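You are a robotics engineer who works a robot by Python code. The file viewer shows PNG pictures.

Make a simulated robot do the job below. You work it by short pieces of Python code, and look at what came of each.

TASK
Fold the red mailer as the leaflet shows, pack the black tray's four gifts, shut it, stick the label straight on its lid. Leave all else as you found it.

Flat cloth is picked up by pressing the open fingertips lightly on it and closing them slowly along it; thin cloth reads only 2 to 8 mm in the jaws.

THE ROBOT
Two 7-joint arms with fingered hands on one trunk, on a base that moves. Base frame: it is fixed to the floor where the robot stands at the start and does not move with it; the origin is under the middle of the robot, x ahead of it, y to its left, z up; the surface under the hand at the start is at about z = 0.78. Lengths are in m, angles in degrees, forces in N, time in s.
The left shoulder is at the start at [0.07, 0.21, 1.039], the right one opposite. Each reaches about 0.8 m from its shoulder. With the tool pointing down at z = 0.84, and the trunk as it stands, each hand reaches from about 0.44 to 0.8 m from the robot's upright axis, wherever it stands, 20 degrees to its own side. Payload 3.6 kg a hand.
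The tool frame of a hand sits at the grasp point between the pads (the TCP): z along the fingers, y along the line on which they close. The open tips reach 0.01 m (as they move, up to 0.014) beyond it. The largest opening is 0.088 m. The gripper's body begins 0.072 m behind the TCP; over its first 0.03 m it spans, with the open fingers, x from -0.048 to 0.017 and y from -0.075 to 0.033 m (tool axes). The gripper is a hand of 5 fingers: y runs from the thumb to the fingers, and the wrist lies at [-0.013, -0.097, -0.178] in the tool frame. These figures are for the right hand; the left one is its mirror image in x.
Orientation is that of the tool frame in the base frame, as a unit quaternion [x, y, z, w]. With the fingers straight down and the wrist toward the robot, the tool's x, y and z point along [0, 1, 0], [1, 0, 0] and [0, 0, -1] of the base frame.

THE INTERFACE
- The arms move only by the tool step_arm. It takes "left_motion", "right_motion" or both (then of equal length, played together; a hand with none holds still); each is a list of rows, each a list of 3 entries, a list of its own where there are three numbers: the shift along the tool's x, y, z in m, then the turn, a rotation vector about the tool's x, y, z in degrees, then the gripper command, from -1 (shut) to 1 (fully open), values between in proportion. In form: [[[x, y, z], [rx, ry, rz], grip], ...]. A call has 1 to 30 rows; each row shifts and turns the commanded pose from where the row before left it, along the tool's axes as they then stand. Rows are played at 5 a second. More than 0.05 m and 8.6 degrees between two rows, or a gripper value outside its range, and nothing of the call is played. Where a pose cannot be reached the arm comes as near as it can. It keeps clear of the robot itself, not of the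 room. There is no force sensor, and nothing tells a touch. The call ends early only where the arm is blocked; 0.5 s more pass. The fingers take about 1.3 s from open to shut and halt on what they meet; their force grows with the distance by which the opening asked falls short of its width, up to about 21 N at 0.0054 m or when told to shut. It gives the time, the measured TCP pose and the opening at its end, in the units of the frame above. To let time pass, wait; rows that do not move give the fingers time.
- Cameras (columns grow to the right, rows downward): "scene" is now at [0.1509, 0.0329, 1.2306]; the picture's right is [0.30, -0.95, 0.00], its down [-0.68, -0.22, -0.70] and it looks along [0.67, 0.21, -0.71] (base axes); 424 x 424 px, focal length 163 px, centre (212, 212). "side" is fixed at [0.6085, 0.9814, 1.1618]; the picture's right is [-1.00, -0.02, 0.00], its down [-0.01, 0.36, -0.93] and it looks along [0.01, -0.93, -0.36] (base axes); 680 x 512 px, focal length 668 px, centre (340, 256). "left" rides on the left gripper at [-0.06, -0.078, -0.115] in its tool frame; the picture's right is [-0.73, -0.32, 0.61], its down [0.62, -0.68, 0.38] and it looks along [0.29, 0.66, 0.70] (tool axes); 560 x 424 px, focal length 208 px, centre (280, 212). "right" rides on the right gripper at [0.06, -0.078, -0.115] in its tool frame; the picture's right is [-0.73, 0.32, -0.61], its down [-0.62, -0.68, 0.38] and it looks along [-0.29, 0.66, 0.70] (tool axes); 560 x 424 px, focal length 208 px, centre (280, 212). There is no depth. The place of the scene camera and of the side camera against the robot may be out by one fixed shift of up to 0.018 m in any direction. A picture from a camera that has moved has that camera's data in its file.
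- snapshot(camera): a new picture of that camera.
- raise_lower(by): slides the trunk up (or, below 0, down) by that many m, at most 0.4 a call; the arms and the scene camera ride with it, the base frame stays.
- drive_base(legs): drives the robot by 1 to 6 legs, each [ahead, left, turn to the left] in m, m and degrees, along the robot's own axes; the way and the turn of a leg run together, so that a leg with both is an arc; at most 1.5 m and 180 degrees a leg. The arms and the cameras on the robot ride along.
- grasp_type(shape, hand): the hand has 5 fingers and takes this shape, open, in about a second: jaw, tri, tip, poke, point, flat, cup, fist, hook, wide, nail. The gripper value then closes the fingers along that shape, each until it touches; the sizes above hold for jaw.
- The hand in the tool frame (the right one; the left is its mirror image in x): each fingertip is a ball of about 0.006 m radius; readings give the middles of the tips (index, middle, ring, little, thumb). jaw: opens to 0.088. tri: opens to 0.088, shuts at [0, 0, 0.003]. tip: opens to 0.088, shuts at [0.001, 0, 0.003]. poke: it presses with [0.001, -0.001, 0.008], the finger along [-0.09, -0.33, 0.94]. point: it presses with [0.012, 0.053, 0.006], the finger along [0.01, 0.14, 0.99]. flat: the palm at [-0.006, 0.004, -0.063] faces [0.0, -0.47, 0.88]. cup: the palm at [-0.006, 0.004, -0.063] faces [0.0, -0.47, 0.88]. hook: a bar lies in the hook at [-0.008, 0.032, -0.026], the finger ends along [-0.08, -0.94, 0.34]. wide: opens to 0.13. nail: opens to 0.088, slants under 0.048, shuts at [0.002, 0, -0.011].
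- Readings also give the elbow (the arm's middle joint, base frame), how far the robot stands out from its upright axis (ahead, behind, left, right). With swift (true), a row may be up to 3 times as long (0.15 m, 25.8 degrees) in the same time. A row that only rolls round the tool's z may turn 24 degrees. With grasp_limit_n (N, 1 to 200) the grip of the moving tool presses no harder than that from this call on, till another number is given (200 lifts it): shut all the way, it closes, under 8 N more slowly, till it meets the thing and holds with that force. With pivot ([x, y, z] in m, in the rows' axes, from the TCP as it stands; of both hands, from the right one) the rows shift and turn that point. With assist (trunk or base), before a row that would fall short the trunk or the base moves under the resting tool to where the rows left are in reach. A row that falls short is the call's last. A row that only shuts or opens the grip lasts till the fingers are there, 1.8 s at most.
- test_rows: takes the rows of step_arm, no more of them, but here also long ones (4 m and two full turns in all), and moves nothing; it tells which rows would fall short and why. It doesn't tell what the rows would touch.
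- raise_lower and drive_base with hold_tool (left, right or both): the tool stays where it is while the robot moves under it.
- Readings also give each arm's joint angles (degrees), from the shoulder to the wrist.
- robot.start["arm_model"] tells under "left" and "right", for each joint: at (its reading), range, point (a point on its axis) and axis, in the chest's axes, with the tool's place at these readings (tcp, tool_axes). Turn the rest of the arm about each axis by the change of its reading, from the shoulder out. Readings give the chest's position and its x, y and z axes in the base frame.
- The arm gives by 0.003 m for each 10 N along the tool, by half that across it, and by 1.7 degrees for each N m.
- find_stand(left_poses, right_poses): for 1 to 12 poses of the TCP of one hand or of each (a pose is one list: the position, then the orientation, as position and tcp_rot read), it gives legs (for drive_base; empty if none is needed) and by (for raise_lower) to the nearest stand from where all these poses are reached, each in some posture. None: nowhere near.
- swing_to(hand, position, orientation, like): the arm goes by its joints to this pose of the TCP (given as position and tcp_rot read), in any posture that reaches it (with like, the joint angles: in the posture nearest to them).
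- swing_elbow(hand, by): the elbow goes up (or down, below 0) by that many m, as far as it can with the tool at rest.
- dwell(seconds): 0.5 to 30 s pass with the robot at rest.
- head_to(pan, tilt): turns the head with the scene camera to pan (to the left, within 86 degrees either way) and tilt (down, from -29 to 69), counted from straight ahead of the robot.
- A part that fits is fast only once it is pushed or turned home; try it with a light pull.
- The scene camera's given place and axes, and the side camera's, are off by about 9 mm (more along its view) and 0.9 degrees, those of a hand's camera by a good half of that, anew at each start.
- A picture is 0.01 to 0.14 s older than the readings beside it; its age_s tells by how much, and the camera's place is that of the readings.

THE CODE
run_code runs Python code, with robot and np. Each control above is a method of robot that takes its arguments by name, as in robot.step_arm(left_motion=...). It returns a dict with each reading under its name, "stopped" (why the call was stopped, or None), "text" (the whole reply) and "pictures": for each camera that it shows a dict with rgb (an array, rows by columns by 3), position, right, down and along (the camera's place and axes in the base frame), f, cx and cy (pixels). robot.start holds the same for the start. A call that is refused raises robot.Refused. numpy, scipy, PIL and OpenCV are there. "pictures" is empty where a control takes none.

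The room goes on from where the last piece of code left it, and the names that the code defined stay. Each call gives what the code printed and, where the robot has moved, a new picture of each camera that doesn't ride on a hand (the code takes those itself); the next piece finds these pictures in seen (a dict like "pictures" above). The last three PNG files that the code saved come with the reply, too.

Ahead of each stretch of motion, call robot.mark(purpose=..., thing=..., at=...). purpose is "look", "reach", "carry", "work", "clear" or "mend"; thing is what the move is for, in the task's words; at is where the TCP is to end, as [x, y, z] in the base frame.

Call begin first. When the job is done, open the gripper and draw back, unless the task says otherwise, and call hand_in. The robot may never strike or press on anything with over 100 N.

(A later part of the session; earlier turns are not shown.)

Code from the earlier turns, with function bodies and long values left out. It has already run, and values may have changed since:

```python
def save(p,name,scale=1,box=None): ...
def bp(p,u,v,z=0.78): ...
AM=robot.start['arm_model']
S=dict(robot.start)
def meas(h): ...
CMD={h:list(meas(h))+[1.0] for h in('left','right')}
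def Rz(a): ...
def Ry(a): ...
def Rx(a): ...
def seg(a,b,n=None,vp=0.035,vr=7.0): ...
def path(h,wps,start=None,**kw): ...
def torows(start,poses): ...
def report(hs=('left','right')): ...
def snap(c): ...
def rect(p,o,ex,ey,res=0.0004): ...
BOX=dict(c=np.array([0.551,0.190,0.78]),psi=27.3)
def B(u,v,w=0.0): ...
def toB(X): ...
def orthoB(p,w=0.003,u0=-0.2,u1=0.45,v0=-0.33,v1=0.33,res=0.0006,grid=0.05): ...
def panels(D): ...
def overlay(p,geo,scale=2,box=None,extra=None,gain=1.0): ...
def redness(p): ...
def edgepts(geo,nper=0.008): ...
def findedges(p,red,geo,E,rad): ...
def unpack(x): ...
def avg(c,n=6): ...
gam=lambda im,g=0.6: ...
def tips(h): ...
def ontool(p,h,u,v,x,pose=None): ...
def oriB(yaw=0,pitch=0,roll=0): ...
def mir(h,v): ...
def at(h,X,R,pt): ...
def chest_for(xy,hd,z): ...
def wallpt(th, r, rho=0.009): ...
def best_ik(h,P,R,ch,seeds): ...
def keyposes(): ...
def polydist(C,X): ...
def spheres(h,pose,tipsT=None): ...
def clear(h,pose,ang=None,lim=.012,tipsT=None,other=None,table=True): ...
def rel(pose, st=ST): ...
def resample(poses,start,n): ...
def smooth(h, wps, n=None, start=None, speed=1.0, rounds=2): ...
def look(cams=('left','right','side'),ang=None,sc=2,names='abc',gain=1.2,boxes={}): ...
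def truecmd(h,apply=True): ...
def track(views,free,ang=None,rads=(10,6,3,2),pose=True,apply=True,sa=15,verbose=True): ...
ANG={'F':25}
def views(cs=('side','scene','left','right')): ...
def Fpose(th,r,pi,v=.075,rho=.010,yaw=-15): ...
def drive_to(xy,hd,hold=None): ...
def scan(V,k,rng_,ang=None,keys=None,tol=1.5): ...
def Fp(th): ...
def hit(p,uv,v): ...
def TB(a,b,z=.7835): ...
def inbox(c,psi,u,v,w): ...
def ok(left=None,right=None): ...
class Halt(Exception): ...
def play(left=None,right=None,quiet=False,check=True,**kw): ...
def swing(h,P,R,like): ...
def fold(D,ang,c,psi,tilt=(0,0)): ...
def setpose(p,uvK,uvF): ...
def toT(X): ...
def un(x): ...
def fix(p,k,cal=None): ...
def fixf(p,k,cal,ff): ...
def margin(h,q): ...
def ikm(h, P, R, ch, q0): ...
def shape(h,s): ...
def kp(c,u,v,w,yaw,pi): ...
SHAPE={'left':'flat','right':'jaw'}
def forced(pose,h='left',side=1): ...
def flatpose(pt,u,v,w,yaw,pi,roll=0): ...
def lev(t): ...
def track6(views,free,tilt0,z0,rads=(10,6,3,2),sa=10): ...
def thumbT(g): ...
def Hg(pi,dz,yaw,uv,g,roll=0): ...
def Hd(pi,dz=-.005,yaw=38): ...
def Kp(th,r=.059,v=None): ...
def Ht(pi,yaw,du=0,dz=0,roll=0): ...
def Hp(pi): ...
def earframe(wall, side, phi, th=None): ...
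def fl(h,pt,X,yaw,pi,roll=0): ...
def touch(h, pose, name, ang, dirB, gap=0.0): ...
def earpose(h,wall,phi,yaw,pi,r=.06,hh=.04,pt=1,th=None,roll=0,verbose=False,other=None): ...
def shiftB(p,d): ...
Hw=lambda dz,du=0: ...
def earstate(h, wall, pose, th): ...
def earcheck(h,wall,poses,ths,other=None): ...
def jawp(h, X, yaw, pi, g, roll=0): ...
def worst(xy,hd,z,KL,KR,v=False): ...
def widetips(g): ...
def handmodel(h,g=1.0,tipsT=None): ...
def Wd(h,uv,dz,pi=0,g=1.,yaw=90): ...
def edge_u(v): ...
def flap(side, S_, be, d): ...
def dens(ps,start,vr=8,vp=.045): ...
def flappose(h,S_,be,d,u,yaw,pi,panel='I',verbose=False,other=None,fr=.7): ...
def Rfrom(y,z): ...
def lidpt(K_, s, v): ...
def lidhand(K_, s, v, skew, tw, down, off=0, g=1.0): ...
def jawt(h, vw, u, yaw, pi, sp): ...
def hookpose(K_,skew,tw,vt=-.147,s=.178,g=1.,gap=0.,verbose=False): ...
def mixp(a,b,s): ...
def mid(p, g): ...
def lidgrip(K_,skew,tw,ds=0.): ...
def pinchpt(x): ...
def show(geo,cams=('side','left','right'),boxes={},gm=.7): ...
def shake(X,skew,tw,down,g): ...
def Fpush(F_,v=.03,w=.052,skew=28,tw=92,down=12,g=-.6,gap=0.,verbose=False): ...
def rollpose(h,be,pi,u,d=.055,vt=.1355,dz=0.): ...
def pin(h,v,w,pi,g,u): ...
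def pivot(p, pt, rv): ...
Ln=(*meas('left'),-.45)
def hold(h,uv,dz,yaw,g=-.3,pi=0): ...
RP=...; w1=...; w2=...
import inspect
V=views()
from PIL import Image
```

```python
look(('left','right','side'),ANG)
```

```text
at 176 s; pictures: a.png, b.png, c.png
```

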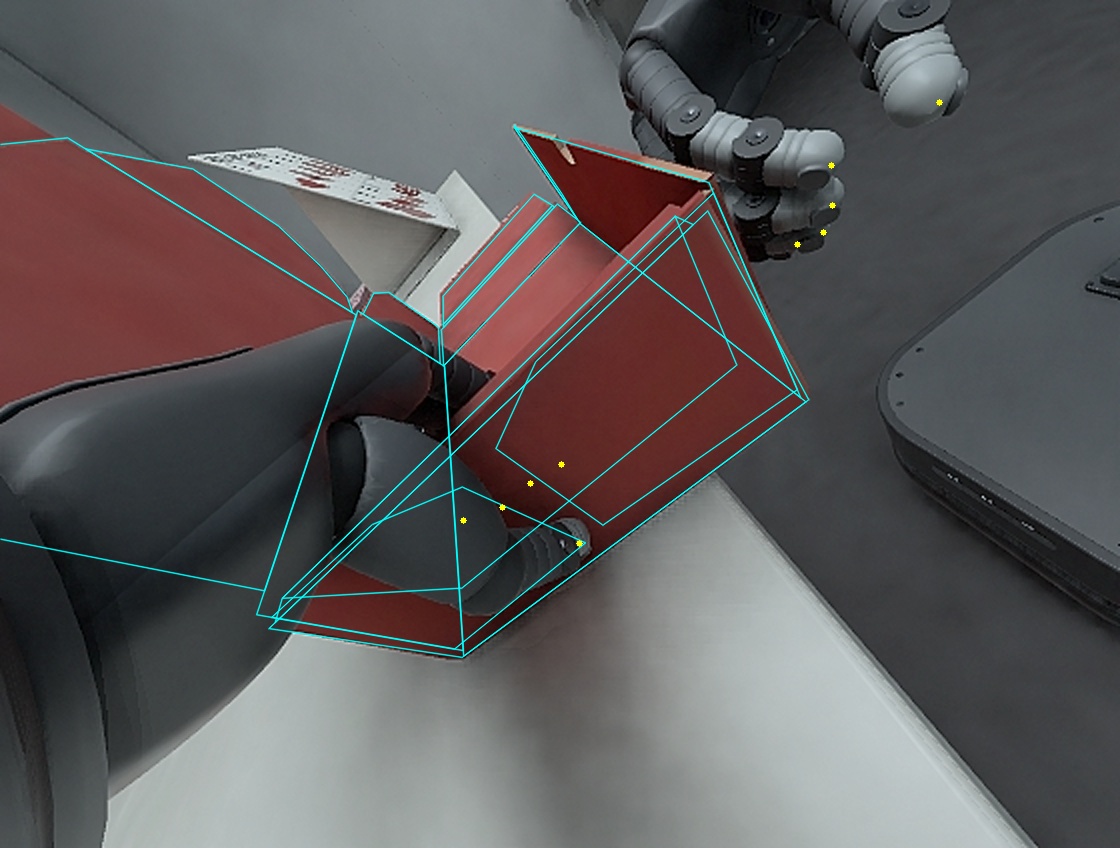

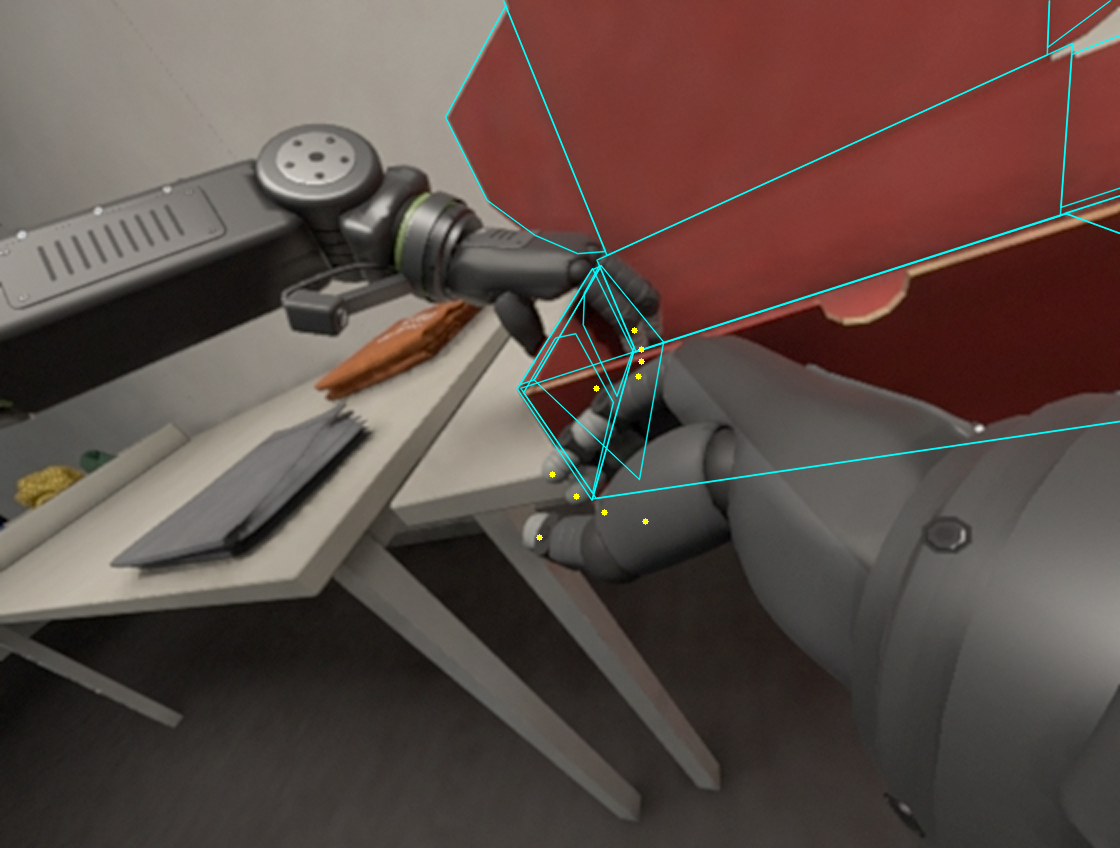

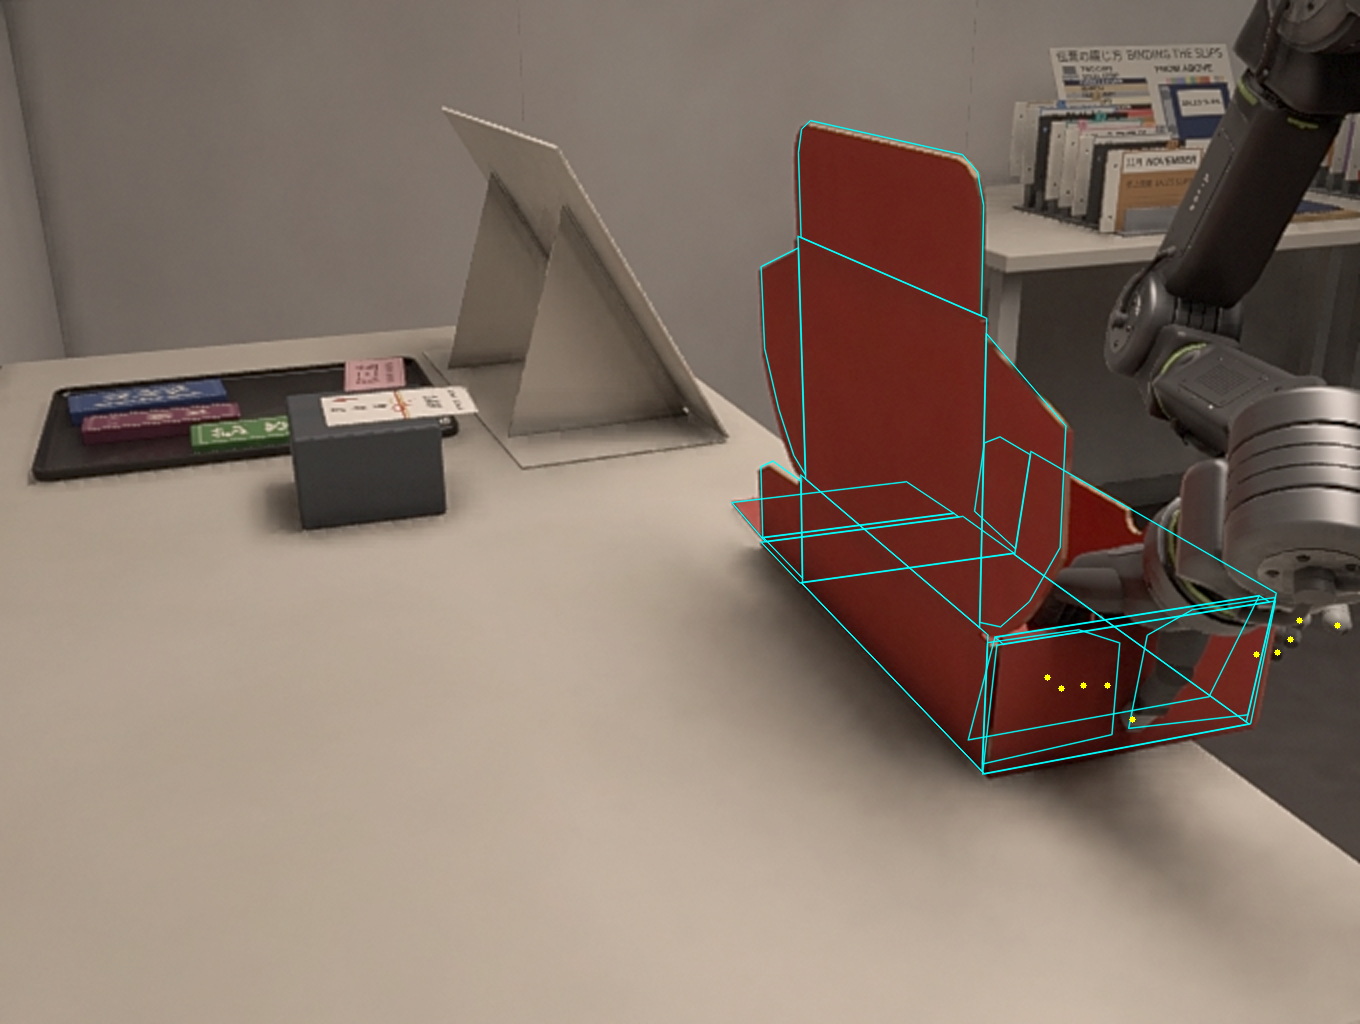

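```python
def pb_(p): 
    R=Rz(-BOX['psi'])@p[1]; return toB(p[0]).round(3), 'z',R[:,2].round(2),'y',R[:,1].round(2), round(p[2],2)
for n in ['w0','w1','w2','w3','Ha']:
    try: print(n,pb_(globals()[n]))
    except Exception as e: print(n,e)
print(pb_(CMD['right']))
print(len(RP))
for p in RP: print(pb_(p),clear('right',p,ANG,lim=.01,other=CMD['left']))
print(SHAPE)
```

```text
w0 (array([-0.142,  0.086,  0.058]), 'z', array([ 0.13,  0.93, -0.34]), 'y', array([ 0.99, -0.11,  0.07]), -0.8)
w1 (array([-0.125,  0.   ,  0.125]), 'z', array([-0.13,  0.74, -0.66]), 'y', array([0.87, 0.41, 0.28]), -0.6)
w2 (array([-0.04 , -0.015,  0.125]), 'z', array([-0.13,  0.23, -0.96]), 'y', array([0.36, 0.92, 0.17]), -0.3)
w3 (array([-0.171,  0.076,  0.083]), 'z', array([ 0.12,  0.93, -0.34]), 'y', array([ 0.99, -0.11,  0.07]), -0.8)
Ha (array([ 0.   , -0.012,  0.068]), 'z', array([ 0.,  0., -1.]), 'y', array([0.09, 1.  , 0.  ]), -0.3)
(array([-0.13 ,  0.106,  0.048]), 'z', array([ 0.13,  0.93, -0.34]), 'y', array([ 0.99, -0.11,  0.07]), -0.8)
17
(array([-0.139,  0.077,  0.065]), 'z', array([ 0.09,  0.92, -0.37]), 'y', array([ 0.99, -0.05,  0.11]), -0.78) ['F~m 7']
(array([-0.136,  0.058,  0.08 ]), 'z', array([ 0.02,  0.9 , -0.44]), 'y', array([0.98, 0.06, 0.16]), -0.73) ['F~r 2']
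(array([-0.133,  0.04 ,  0.094]), 'z', array([-0.04,  0.86, -0.51]), 'y', array([0.96, 0.17, 0.21]), -0.69) ['F~l 3']
(array([-0.128,  0.023,  0.107]), 'z', array([-0.08,  0.81, -0.58]), 'y', array([0.93, 0.28, 0.25]), -0.65) ['F~lt 8']
(array([-0.121,  0.01 ,  0.116]), 'z', array([-0.12,  0.75, -0.65]), 'y', array([0.88, 0.39, 0.28]), -0.61) []
(array([-0.112,  0.001,  0.122]), 'z', array([-0.15,  0.68, -0.72]), 'y', array([0.82, 0.49, 0.29]), -0.56) []
(array([-0.1  , -0.004,  0.125]), 'z', array([-0.17,  0.6 , -0.78]), 'y', array([0.75, 0.59, 0.3 ]), -0.51) []
(array([-0.086, -0.007,  0.125]), 'z', array([-0.18,  0.52, -0.83]), 'y', array([0.67, 0.69, 0.29]), -0.46) []
(array([-0.072, -0.009,  0.125]), 'z', array([-0.18,  0.44, -0.88]), 'y', array([0.58, 0.77, 0.26]), -0.41) []
(array([-0.058, -0.012,  0.124]), 'z', array([-0.16,  0.35, -0.92]), 'y', array([0.49, 0.84, 0.23]), -0.37) []
(array([-0.044, -0.013,  0.119]), 'z', array([-0.14,  0.26, -0.96]), 'y', array([0.39, 0.9 , 0.19]), -0.33) []
(array([-0.03 , -0.014,  0.109]), 'z', array([-0.1 ,  0.17, -0.98]), 'y', array([0.29, 0.95, 0.13]), -0.3) []
(array([-0.015, -0.013,  0.089]), 'z', array([-0.06,  0.08, -0.99]), 'y', array([0.19, 0.98, 0.07]), -0.3) []
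(array([-0.   , -0.012,  0.06 ]), 'z', array([-0.  ,  0.01, -1.  ]), 'y', array([0.1 , 1.  , 0.01]), -0.3) []
(array([ 0.005, -0.012,  0.02 ]), 'z', array([ 0.,  0., -1.]), 'y', array([0.09, 1.  , 0.  ]), -0.3) []
(array([ 0.005, -0.012,  0.01 ]), 'z', array([ 0.,  0., -1.]), 'y', array([0.09, 1.  , 0.  ]), -0.3) ['base~mt 1', 'table~mt 5']
(array([ 0.005, -0.012,  0.001]), 'z', array([ 0.,  0., -1.]), 'y', array([0.09, 1.  , 0.  ]), -0.3) ['base~tht -8', 'table~mt -4']
{'left': 'jaw', 'right': 'wide'}
at 176 s; pictures: none, as the robot has not moved
```

```python
for v in (-.012,.005,.02,.035):
  for pi in (0,15,25):
    for g in (-.3,-.8):
        p=hold('right',(.0,v),0,85,g,pi)
        q_,e=ikm('right',p[0],p[1],None,np.array(S['right_joint angles'],float))
        C,r,n=spheres('right',p);Cb=np.array([toB(c) for c in C]);low=[(n[i],Cb[i].round(3)) for i in np.argsort(Cb[:,2]-r)[:2]]
        print(v,pi,g,clear('right',p,ANG,lim=.01,other=CMD['left']),q_.round(),round(e,1),low)
print(AM['right'] if isinstance(AM,dict) else '')
```

```text
-0.012 0 -0.3 ['base~mt -1', 'table~mt 3'] [  78.   34. -109.   96.   94.  -31.  -28.] 0.0 [('mt', array([0.011, 0.016, 0.005])), ('it', array([-0.003,  0.017,  0.005]))]
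-0.012 0 -0.8 ['base~mt -1', 'table~mt 3'] [  76.   34. -106.   96.   92.  -33.  -27.] 0.0 [('mt', array([ 0.01 , -0.   ,  0.005])), ('it', array([-0.004,  0.001,  0.006]))]
-0.012 15 -0.3 ['base~tht -8', 'table~tht -4'] [ 62.  41. -93.  95. 107. -28. -53.] 0.0 [('tht', array([-0.002, -0.04 , -0.001])), ('tht', array([-0.003, -0.041,  0.008]))]
-0.012 15 -0.8 ['base~tht -4', 'table~tht 0'] [ 62.  41. -93.  95. 108. -28. -53.] 0.0 [('tht', array([-0.001, -0.024,  0.003])), ('mt', array([ 0.01 , -0.001,  0.008]))]
-0.012 25 -0.3 ['base~tht -5', 'F~cam 1', 'eFr~cam -1', 'table~tht -8'] [ 47.  41. -75.  92. 116. -33. -70.] 0.0 [('tht', array([-0.002, -0.038, -0.006])), ('tht', array([-0.003, -0.041,  0.003]))]
-0.012 25 -0.8 ['base~tht -6', 'F~cam 1', 'eFr~cam -1', 'table~tht -2'] [ 47.  41. -75.  92. 116. -33. -70.] 0.0 [('tht', array([-0.001, -0.024,  0.001])), ('tht', array([-0.002, -0.028,  0.009]))]
0.005 0 -0.3 ['base~mt -1', 'table~mt 3', 'OTHER m~m 29'] [  83.   29. -116.   94.   98.  -26.  -26.] 0.0 [('mt', array([0.011, 0.033, 0.005])), ('it', array([-0.003,  0.034,  0.005]))]
0.005 0 -0.8 ['base~mt -1', 'table~mt 3', 'OTHER m~m 39'] [  82.   30. -114.   94.   97.  -28.  -26.] 0.0 [('mt', array([0.01 , 0.017, 0.005])), ('it', array([-0.004,  0.018,  0.006]))]
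0.005 15 -0.3 ['base~tht -8', 'table~tht -4', 'OTHER m~m 36'] [ 64.  38. -95.  94. 107. -26. -50.] 0.0 [('tht', array([-0.002, -0.023, -0.001])), ('tht', array([-0.003, -0.024,  0.008]))]
0.005 15 -0.8 ['base~tht -4', 'table~tht 0'] [ 64.  38. -95.  94. 106. -27. -50.] 0.0 [('tht', array([-0.001, -0.007,  0.003])), ('mt', array([0.01 , 0.016, 0.008]))]
0.005 25 -0.3 ['base~tht -5', 'F~cam -3', 'eFr~cam -2', 'table~tht -8'] [ 48.  39. -78.  91. 115. -31. -68.] 0.0 [('tht', array([-0.002, -0.021, -0.006])), ('tht', array([-0.003, -0.024,  0.003]))]
0.005 25 -0.8 ['base~tht -6', 'F~cam -3', 'eFr~cam -2', 'table~tht -2'] [ 49.  39. -78.  91. 115. -31. -68.] 0.0 [('tht', array([-0.001, -0.007,  0.001])), ('tht', array([-0.002, -0.011,  0.009]))]
0.02 0 -0.3 ['base~mt -1', 'table~mt 3', 'OTHER m~m 15'] [  84.   26. -118.   93.   98.  -25.  -24.] 0.0 [('mt', array([0.011, 0.048, 0.005])), ('it', array([-0.003,  0.049,  0.005]))]
0.02 0 -0.8 ['base~mt -1', 'table~mt 3', 'OTHER m~m 24'] [  84.   26. -117.   93.   98.  -25.  -24.] 0.0 [('mt', array([0.01 , 0.032, 0.005])), ('it', array([-0.004,  0.033,  0.006]))]
0.02 15 -0.3 ['base~tht -8', 'table~tht -4', 'OTHER m~m 21'] [ 67.  35. -99.  93. 108. -24. -48.] 0.0 [('tht', array([-0.002, -0.008, -0.001])), ('tht', array([-0.003, -0.009,  0.008]))]
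0.02 15 -0.8 ['base~tht -4', 'table~tht 0', 'OTHER m~m 33'] [ 67.  36. -99.  93. 107. -24. -48.] 0.0 [('tht', array([-0.001,  0.008,  0.003])), ('mt', array([0.01 , 0.031, 0.008]))]
0.02 25 -0.3 ['base~tht -5', 'F~cam -3', 'eFr~cam 6', 'table~tht -8', 'OTHER m~m 29'] [ 50.  37. -79.  91. 114. -29. -66.] 0.0 [('tht', array([-0.002, -0.006, -0.006])), ('tht', array([-0.003, -0.009,  0.003]))]
0.02 25 -0.8 ['base~tht -6', 'F~cam -3', 'eFr~cam 6', 'table~tht -2', 'OTHER m~m 39'] [ 50.  37. -80.  91. 114. -29. -66.] 0.0 [('tht', array([-0.001,  0.008,  0.001])), ('tht', array([-0.002,  0.004,  0.009]))]
0.035 0 -0.3 ['base~mt -1', 'table~mt 3', 'OTHER m~m 2'] [  83.   24. -117.   92.   97.  -25.  -22.] 0.0 [('mt', array([0.011, 0.063, 0.005])), ('it', array([-0.003,  0.064,  0.005]))]
0.035 0 -0.8 ['base~mt -1', 'table~mt 3', 'OTHER m~m 9'] [  84.   23. -118.   92.   98.  -25.  -22.] 0.0 [('mt', array([0.01 , 0.047, 0.005])), ('it', array([-0.004,  0.048,  0.006]))]
0.035 15 -0.3 ['base~tht -8', 'table~tht -4', 'OTHER m~m 7'] [ 66.  33. -98.  92. 105. -24. -45.] 0.0 [('tht', array([-0.002,  0.007, -0.001])), ('tht', array([-0.003,  0.006,  0.008]))]
0.035 15 -0.8 ['base~tht -4', 'table~tht 0', 'OTHER m~m 18'] [ 67.  33. -99.  92. 105. -24. -45.] 0.0 [('tht', array([-0.001,  0.023,  0.003])), ('mt', array([0.01 , 0.046, 0.008]))]
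0.035 25 -0.3 ['base~tht -5', 'F~cam -3', 'table~tht -8', 'OTHER m~m 14'] [ 51.  35. -81.  90. 113. -28. -64.] 0.0 [('tht', array([-0.002,  0.009, -0.006])), ('tht', array([-0.003,  0.006,  0.003]))]
0.035 25 -0.8 ['base~tht -6', 'F~cam -3', 'table~tht -2', 'OTHER m~m 24'] [ 51.  35. -81.  90. 113. -28. -65.] 0.0 [('tht', array([-0.001,  0.023,  0.001])), ('tht', array([-0.002,  0.019,  0.009]))]
{'at': [101.7, 22.47, -91.11, 93.37, -114.29, 80.9, -106.93], 'range': [[-66.0, 170.0], [-23.0, 147.0], [-147.0, 147.0], [2.0, 144.0], [-164.0, 164.0], [-81.0, 81.0], [-172.0, 172.0]], 'point': [[0.0676, -0.1437, 0.0001], [0.0676, -0.2117, 0.0], [0.1509, -0.2469, 0.0174], [0.3561, -0.3021, 0.0597], [0.4133, -0.2236, 0.0699], [0.4774, -0.0365, 0.0797], [0.5107, -0.0364, 0.0359]], 'axis': [[0.0, -1.0, -0.0013], [0.2049, 0.0013, -0.9788], [0.9045, -0.3824, 0.1889], [-0.1977, 0.0166, 0.9801], [0.3241, 0.9447, 0.0494], [-0.7619, 0.2916, -0.5783], [0.605, 0.0016, -0.7963]], 'slides': [False, False, False, False, False, False, False], 'tcp': [0.575, -0.0236, -0.0977], 'tool_axes': [[-0.0006, 1.0, 0.0015], [1.0, 0.0006, 0.0039], [0.0039, 0.0015, -1.0]]}
at 176 s; pictures: none, as the robot has not moved
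```

```python
HP=hold('right',(.003,.014),-.0005,85,-.3,2)
Ha=shiftB(HP,(-.004,-.016,.068))
w0n=shiftB(CMD['right'],(-.024,-.018,.012))
w1n=shiftB(w1,(-.012,0,.010))
w2n=shiftB(w2,(0,0,.004))
RP=smooth('right',[w0n,w1n,w2n,Ha,shiftB(HP,(0,0,.012))],speed=.9)+[HP]
RP=dens(RP,CMD['right'])
for p in RP: print(pb_(p)[0],clear('right',p,ANG,lim=.012,other=CMD['left']))
print(ok(None,RP))
```

```text
[-0.149  0.084  0.064] []
[-0.149  0.066  0.079] []
[-0.146  0.049  0.093] []
[-0.143  0.032  0.108] []
[-0.138  0.018  0.119] []
[-0.13   0.008  0.126] []
[-0.12   0.     0.131] []
[-0.107 -0.004  0.133] []
[-0.093 -0.007  0.132] []
[-0.079 -0.009  0.131] []
[-0.065 -0.011  0.13 ] []
[-0.051 -0.012  0.126] []
[-0.037 -0.012  0.12 ] []
[-0.023 -0.009  0.106] []
[-0.009 -0.004  0.086] []
[0.001 0.004 0.054] ['OTHER m~m 31']
[0.003 0.014 0.019] ['base~tht 10', 'OTHER m~m 18']
[0.003 0.014 0.007] ['base~tht -2', 'table~tht 2', 'OTHER m~m 22']
OK
at 176 s; pictures: scene, side
```

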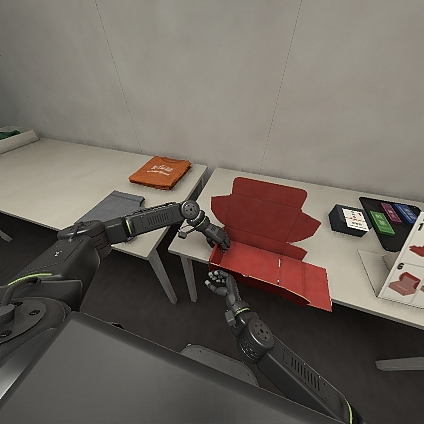

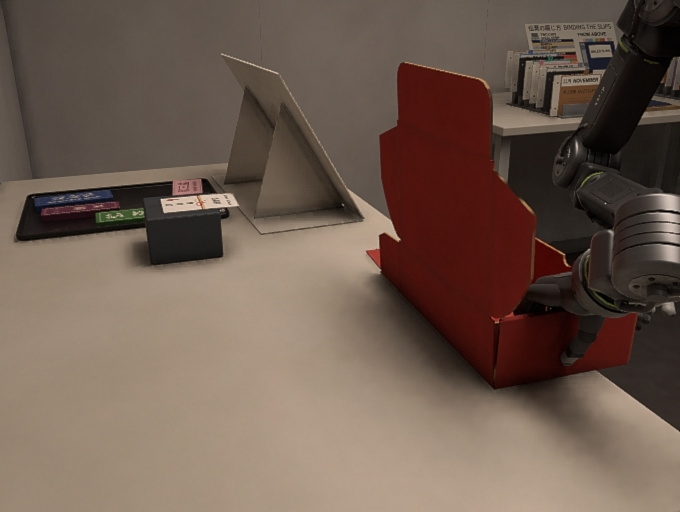

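```python
HP2=shiftB(HP,(0,0,-.006))
robot.mark(purpose='reach',thing='red mailer base (hold it down)',at=HP2[0].round(3).tolist())
play(left=[tuple(CMD['left'])]*(len(RP)+1),right=RP+[HP2])
print([toB(t).round(4) for t in tips('right')]);print([toB(t).round(4) for t in tips('left')])
look(('left','right','side'),ANG)
```

```text
left pos [0.3741 0.3615 0.8084] err mm [-0.4  1.4 -0.2] deg [ 0.3 -0.1  0. ] open 0.0224 q [ 50.  44. -68.  91. 103. -58. -65.]
right pos [0.4113 0.2619 0.7938] err mm [0.7 1.6 8.8] deg [-0.7 -0.3  0.1] open 0.0448 q [  94.   21. -133.   93.  127.  -13.  -44.]
[array([0.0012, 0.045 , 0.0079]), array([0.0161, 0.0425, 0.0068]), array([0.0292, 0.0418, 0.011 ]), array([0.0429, 0.0414, 0.0207]), array([ 0.0019, -0.0145,  0.0083])]
[array([-0.0052,  0.1022,  0.0246]), array([0.0088, 0.1   , 0.0265]), array([0.0218, 0.1021, 0.028 ]), array([0.0347, 0.1042, 0.0377]), array([-0.0007,  0.1319,  0.0224])]
at 181 s; pictures: scene, side, a.png, b.png, c.png
```

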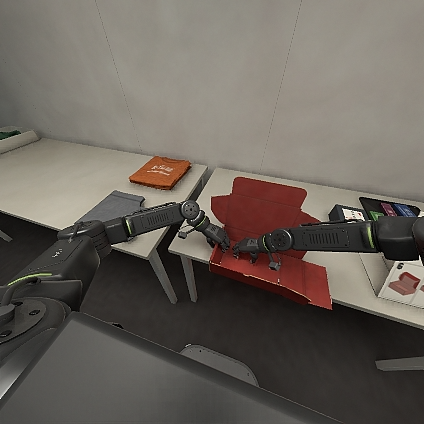

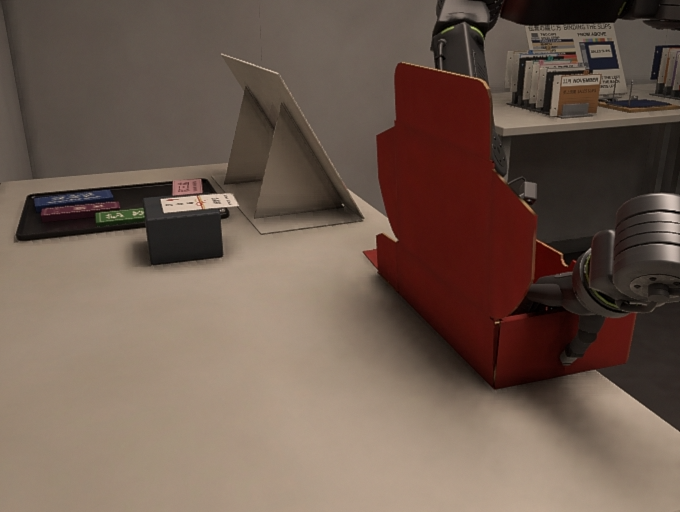

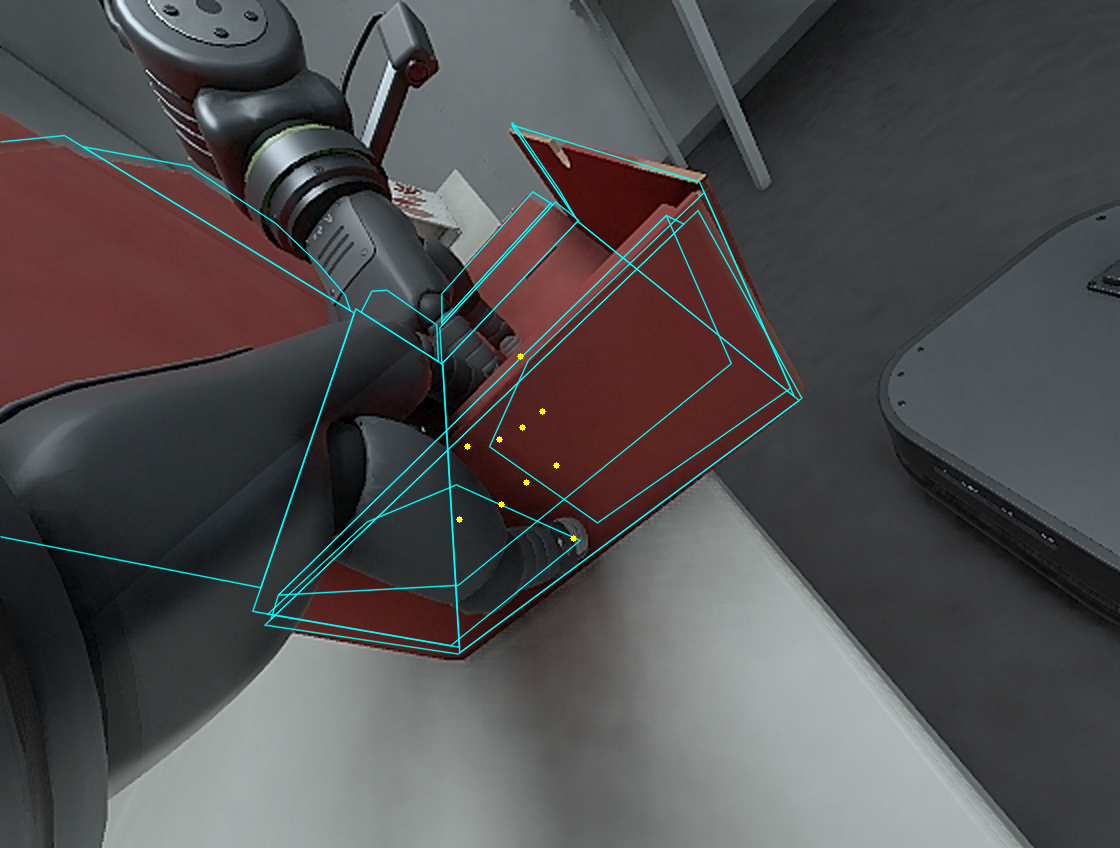

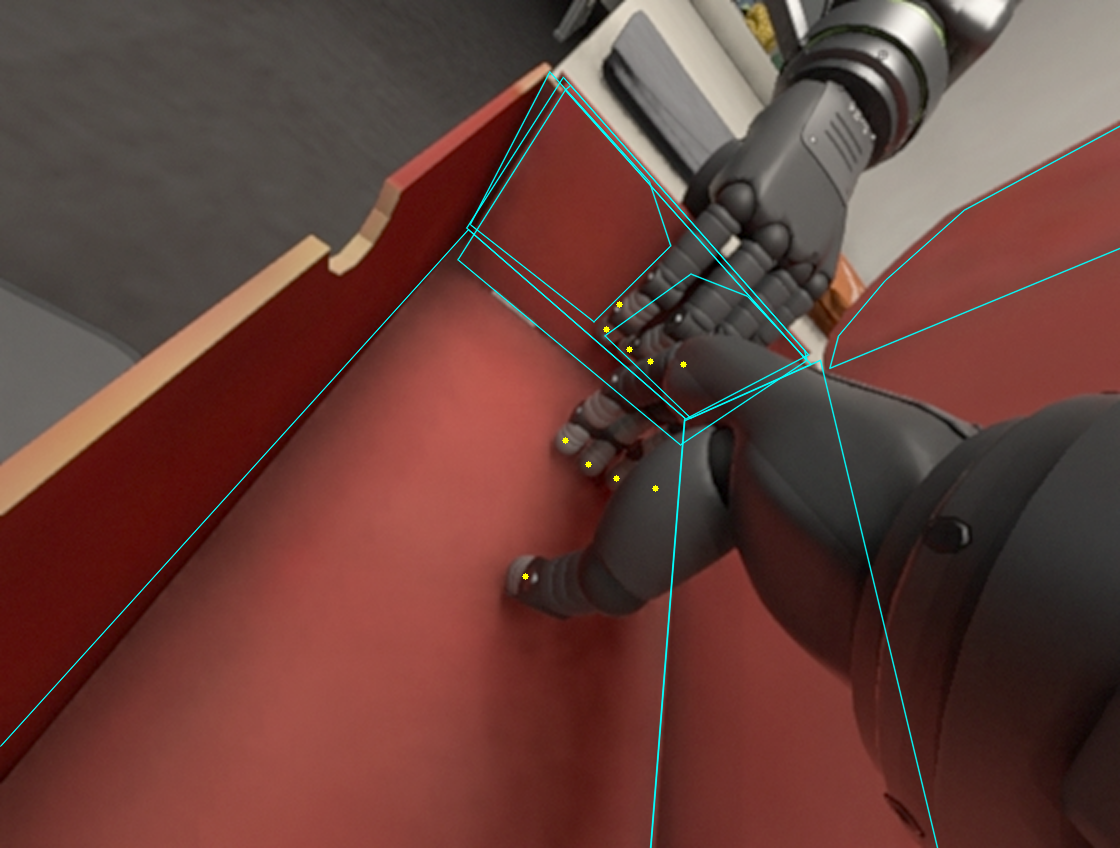

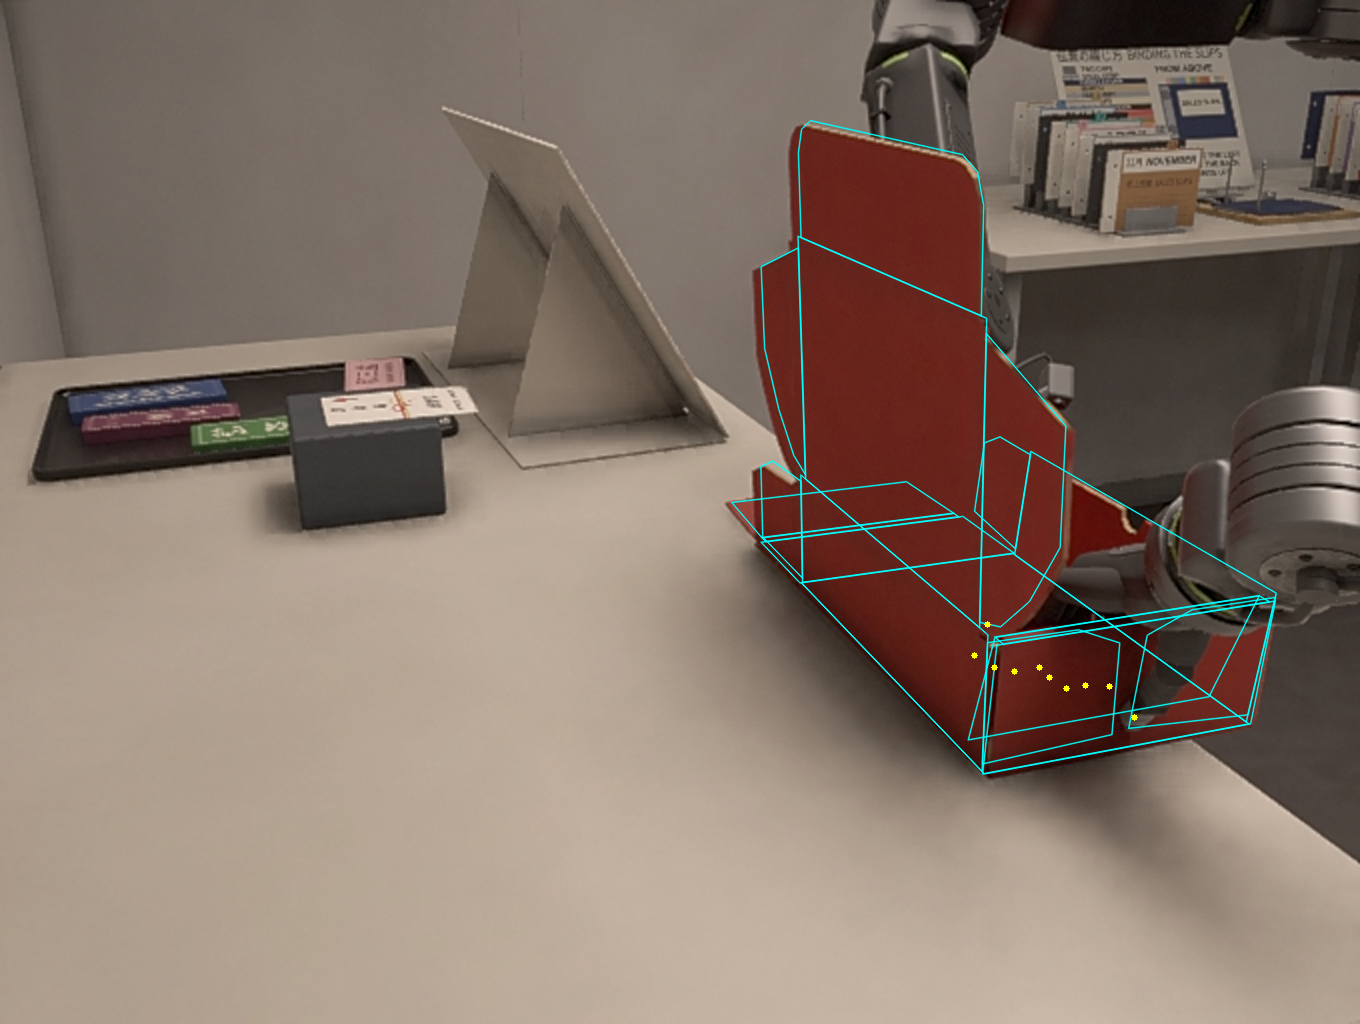

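```python
V=views()
x,geo=track6(V,['F','K','lid','Sl','Il'],(0,0),.7835)
p=fix(avg('right',6),'right');q=dict(p);q['rgb']=gam(p['rgb'],.6)
save(overlay(q,None,6,(190,20,400,240)),'a.png')
save(overlay(q,geo,6,(190,20,400,240)),'b.png')
```

```text
[0.4142 0.2464 0.7847] [18.9  0.1  1.5 84.8 90.2 -2.8 81.1 98.5] [77, 106, 61, 23] 0.34
at 181 s; pictures: a.png, b.png
```

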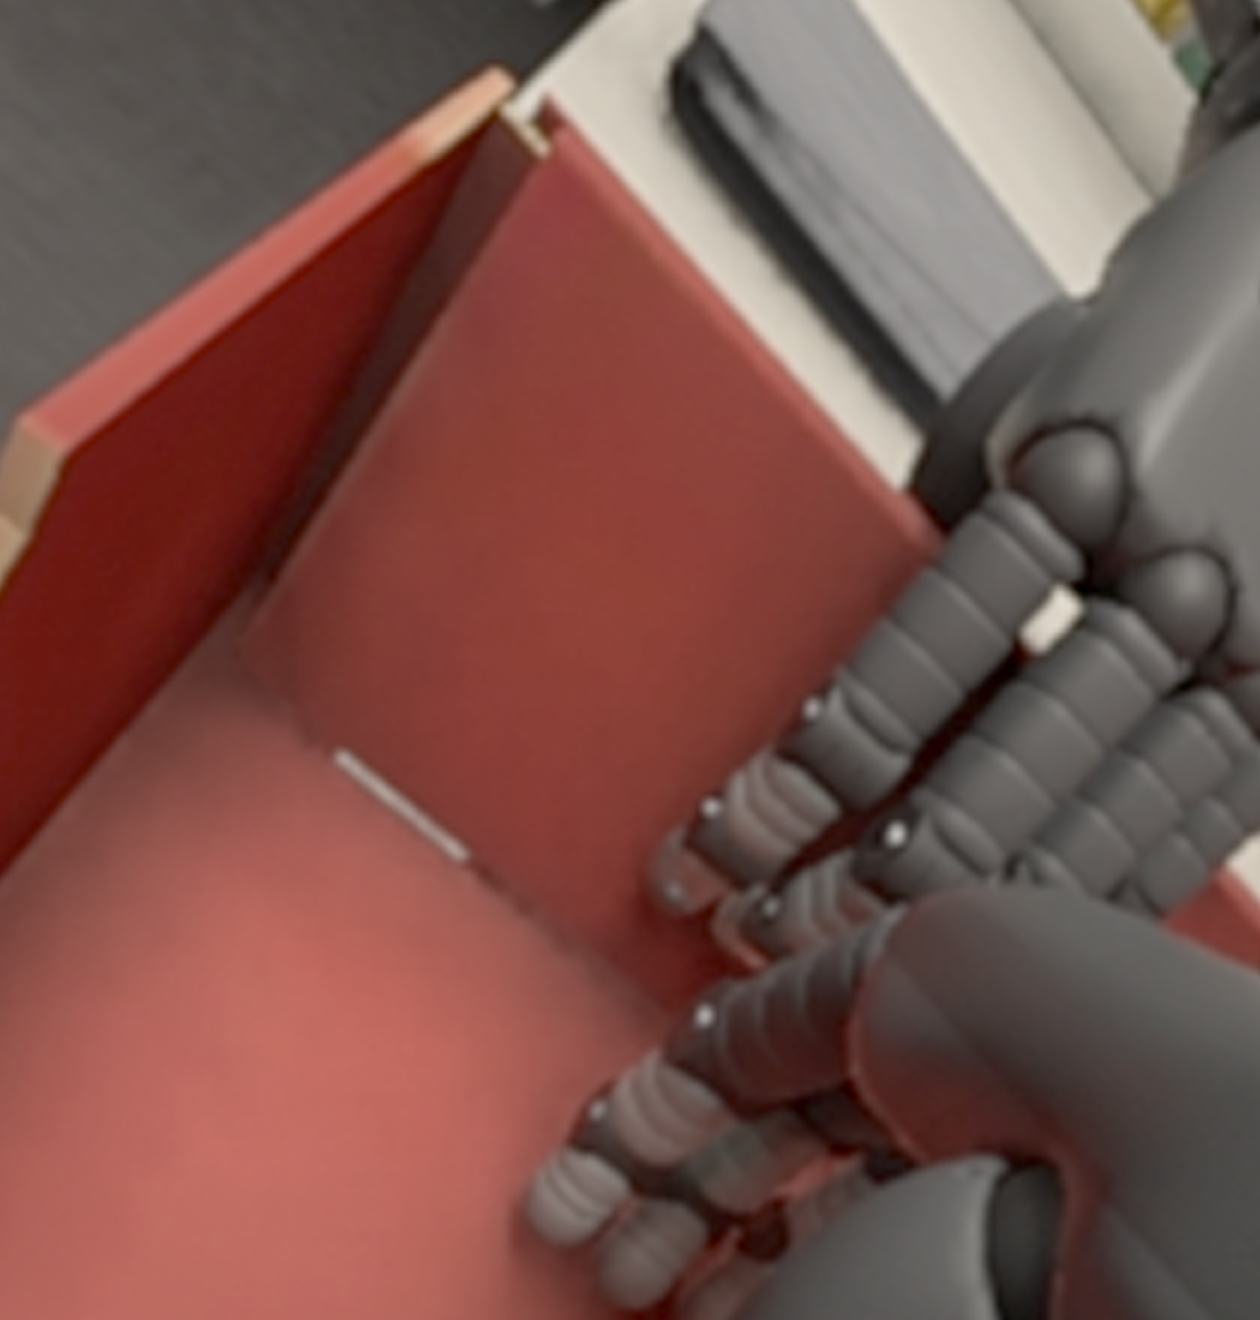

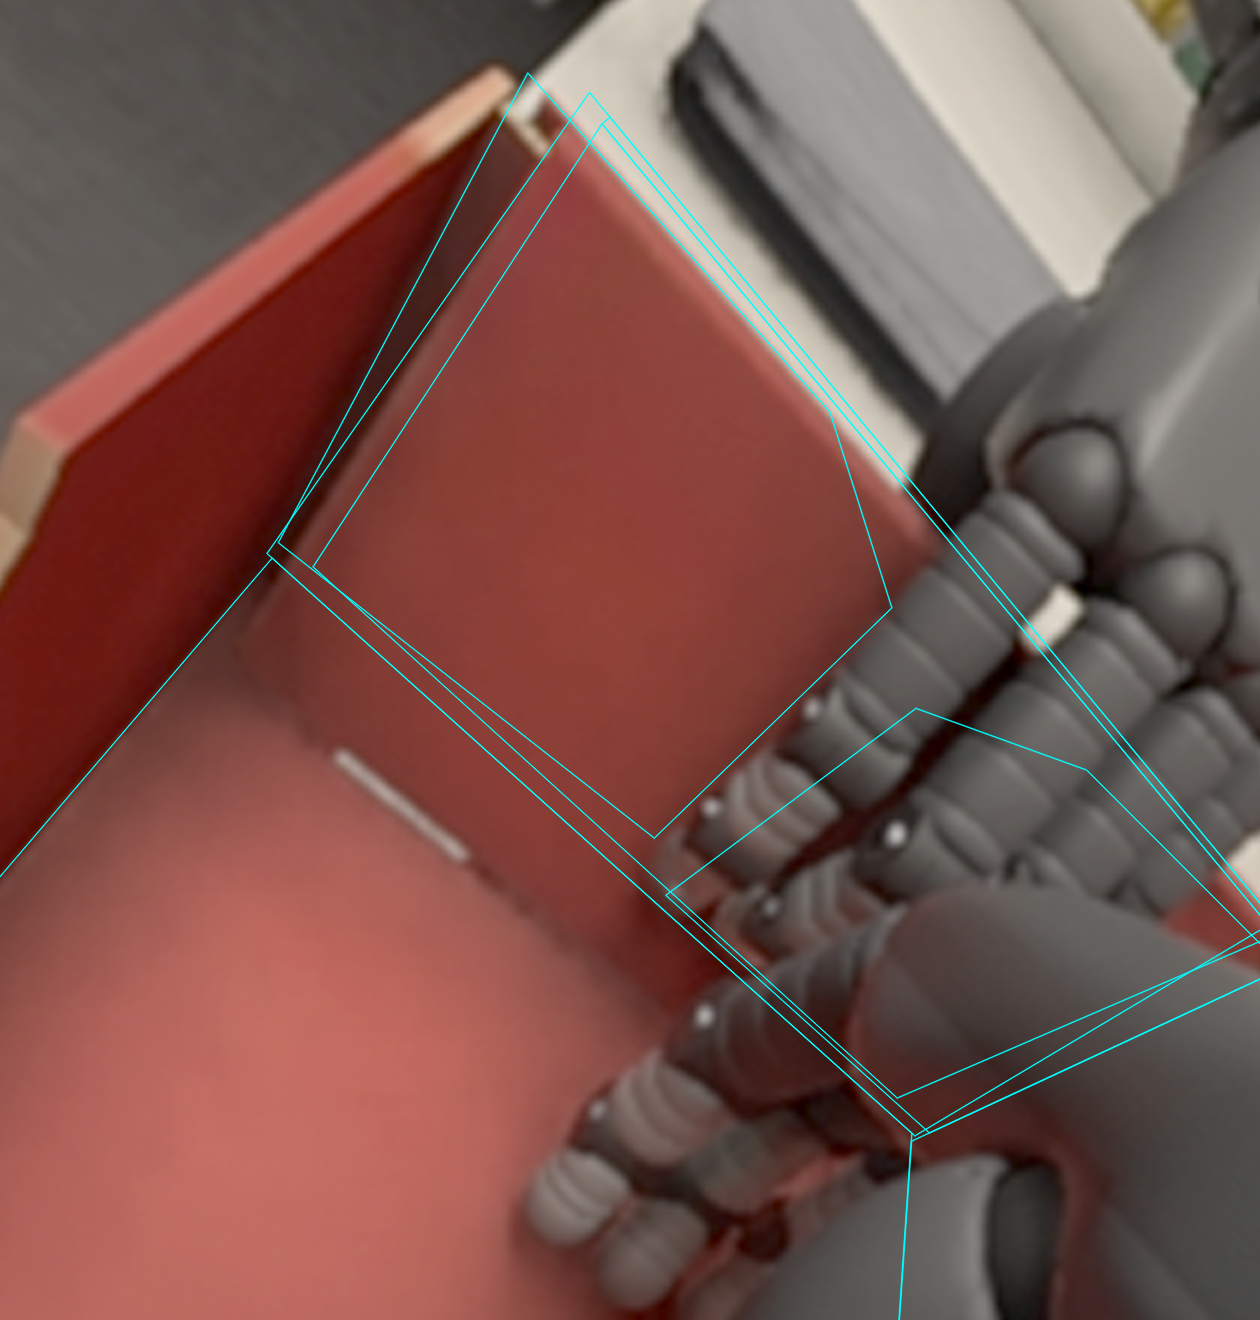

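```python
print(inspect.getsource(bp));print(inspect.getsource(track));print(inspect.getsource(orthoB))
track(V,['F','K','lid'],verbose=True)
for uv in [(246.7,145.8),(267.5,163),(229,128)]:
    print(toB(bp(p,uv,.7835)).round(4))
print(BOX,ANG)
```

```text
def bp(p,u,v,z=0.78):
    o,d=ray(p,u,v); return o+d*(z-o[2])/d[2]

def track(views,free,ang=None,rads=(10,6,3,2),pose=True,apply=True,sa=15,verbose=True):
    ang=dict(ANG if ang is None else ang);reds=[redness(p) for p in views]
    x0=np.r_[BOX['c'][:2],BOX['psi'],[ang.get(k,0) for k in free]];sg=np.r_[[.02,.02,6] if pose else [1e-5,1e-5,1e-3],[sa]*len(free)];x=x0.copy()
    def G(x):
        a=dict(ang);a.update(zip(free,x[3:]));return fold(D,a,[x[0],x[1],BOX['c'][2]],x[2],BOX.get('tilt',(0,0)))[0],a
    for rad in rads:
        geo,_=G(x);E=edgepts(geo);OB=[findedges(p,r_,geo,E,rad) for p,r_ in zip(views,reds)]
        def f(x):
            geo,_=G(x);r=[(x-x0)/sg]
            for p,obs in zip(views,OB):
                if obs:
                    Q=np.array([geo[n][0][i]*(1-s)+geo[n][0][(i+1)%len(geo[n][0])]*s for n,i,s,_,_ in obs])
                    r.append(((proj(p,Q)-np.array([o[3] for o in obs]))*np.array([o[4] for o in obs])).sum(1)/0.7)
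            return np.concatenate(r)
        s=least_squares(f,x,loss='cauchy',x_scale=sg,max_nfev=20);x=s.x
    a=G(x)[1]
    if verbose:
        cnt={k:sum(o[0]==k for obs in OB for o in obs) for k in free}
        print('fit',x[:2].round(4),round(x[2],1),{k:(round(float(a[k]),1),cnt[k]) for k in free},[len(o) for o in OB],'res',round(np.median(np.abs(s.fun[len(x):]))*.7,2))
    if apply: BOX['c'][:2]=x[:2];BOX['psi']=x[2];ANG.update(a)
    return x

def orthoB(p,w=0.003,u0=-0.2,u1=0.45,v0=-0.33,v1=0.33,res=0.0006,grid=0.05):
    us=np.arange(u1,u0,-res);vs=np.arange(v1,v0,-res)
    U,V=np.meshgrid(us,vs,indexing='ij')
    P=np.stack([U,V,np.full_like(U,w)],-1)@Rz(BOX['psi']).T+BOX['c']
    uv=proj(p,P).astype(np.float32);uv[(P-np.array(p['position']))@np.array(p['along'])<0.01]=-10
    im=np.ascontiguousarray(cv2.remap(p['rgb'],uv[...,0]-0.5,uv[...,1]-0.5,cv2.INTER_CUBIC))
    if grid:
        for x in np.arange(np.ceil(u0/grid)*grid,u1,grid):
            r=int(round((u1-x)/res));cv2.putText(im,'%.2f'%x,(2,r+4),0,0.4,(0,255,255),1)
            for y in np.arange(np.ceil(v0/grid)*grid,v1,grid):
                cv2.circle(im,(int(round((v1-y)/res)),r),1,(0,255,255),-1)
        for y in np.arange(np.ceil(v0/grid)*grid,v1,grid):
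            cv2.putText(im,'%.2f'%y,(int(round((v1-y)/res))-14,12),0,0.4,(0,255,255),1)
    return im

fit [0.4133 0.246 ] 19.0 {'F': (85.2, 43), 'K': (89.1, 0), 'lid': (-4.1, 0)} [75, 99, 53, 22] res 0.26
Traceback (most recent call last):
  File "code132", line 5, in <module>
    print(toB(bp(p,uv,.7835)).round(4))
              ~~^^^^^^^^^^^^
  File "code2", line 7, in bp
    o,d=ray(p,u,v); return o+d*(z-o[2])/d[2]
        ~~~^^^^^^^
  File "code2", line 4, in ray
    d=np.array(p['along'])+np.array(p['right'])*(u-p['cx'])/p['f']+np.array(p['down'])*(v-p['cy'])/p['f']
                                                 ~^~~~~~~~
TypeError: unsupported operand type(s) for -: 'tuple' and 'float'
at 181 s; pictures: none, as the robot has not moved
```

```python
for uv in [(246.7,145.8),(267.5,163),(229,128)]:
    print(toB(bp(p,*uv,.7835)).round(4))
print([toB(t).round(4) for t in tips('left')])
```

```text
[-0.0551  0.1022  0.    ]
[-0.0297  0.1018  0.    ]
[-0.0767  0.1061  0.    ]
[array([-0.0046,  0.1028,  0.0246]), array([0.0094, 0.1004, 0.0265]), array([0.0224, 0.1023, 0.028 ]), array([0.0353, 0.1041, 0.0377]), array([0.0004, 0.1324, 0.0224])]
at 181 s; pictures: none, as the robot has not moved
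```

```python
def tabv(sc=6,box=(190,20,400,240),h='right',name='a.png'):
    p=fix(avg(h,4),h);q=dict(p);q['rgb']=gam(p['rgb'],.6)
    save(overlay(q,None,sc,box),name)
    im=p['rgb'].astype(float);x0,y0,x1,y1=box
    return p
L0=tuple(CMD['left'])
robot.mark(purpose='work',thing='left inner wall: draw its tabs to the slots',at=shiftB(L0,(0,.009,.006))[0].round(3).tolist())
LP=[shiftB(L0,(0,.003*k,.002*k)) for k in (1,2,3)]
play(left=LP,right=[tuple(CMD['right'])]*3)
print([toB(t).round(4) for t in tips('left')])
p=tabv()
```

```text
left pos [0.3709 0.3675 0.8113] err mm [-0.7 -1.1 -3.3] deg [ 0.3 -0.  -0. ] open 0.0149 q [ 50.  45. -67.  91. 104. -59. -66.]
right pos [0.4106 0.2627 0.7936] err mm [-0.   2.4  8.6] deg [-1.2 -0.4 -0. ] open 0.0463 q [  95.   20. -134.   93.  127.  -13.  -43.]
[array([-0.0065,  0.1147,  0.027 ]), array([0.0078, 0.1142, 0.0282]), array([0.0214, 0.1138, 0.0308]), array([0.0352, 0.1136, 0.0412]), array([-0.0005,  0.1315,  0.0286])]
at 182 s; pictures: scene, side, a.png
```

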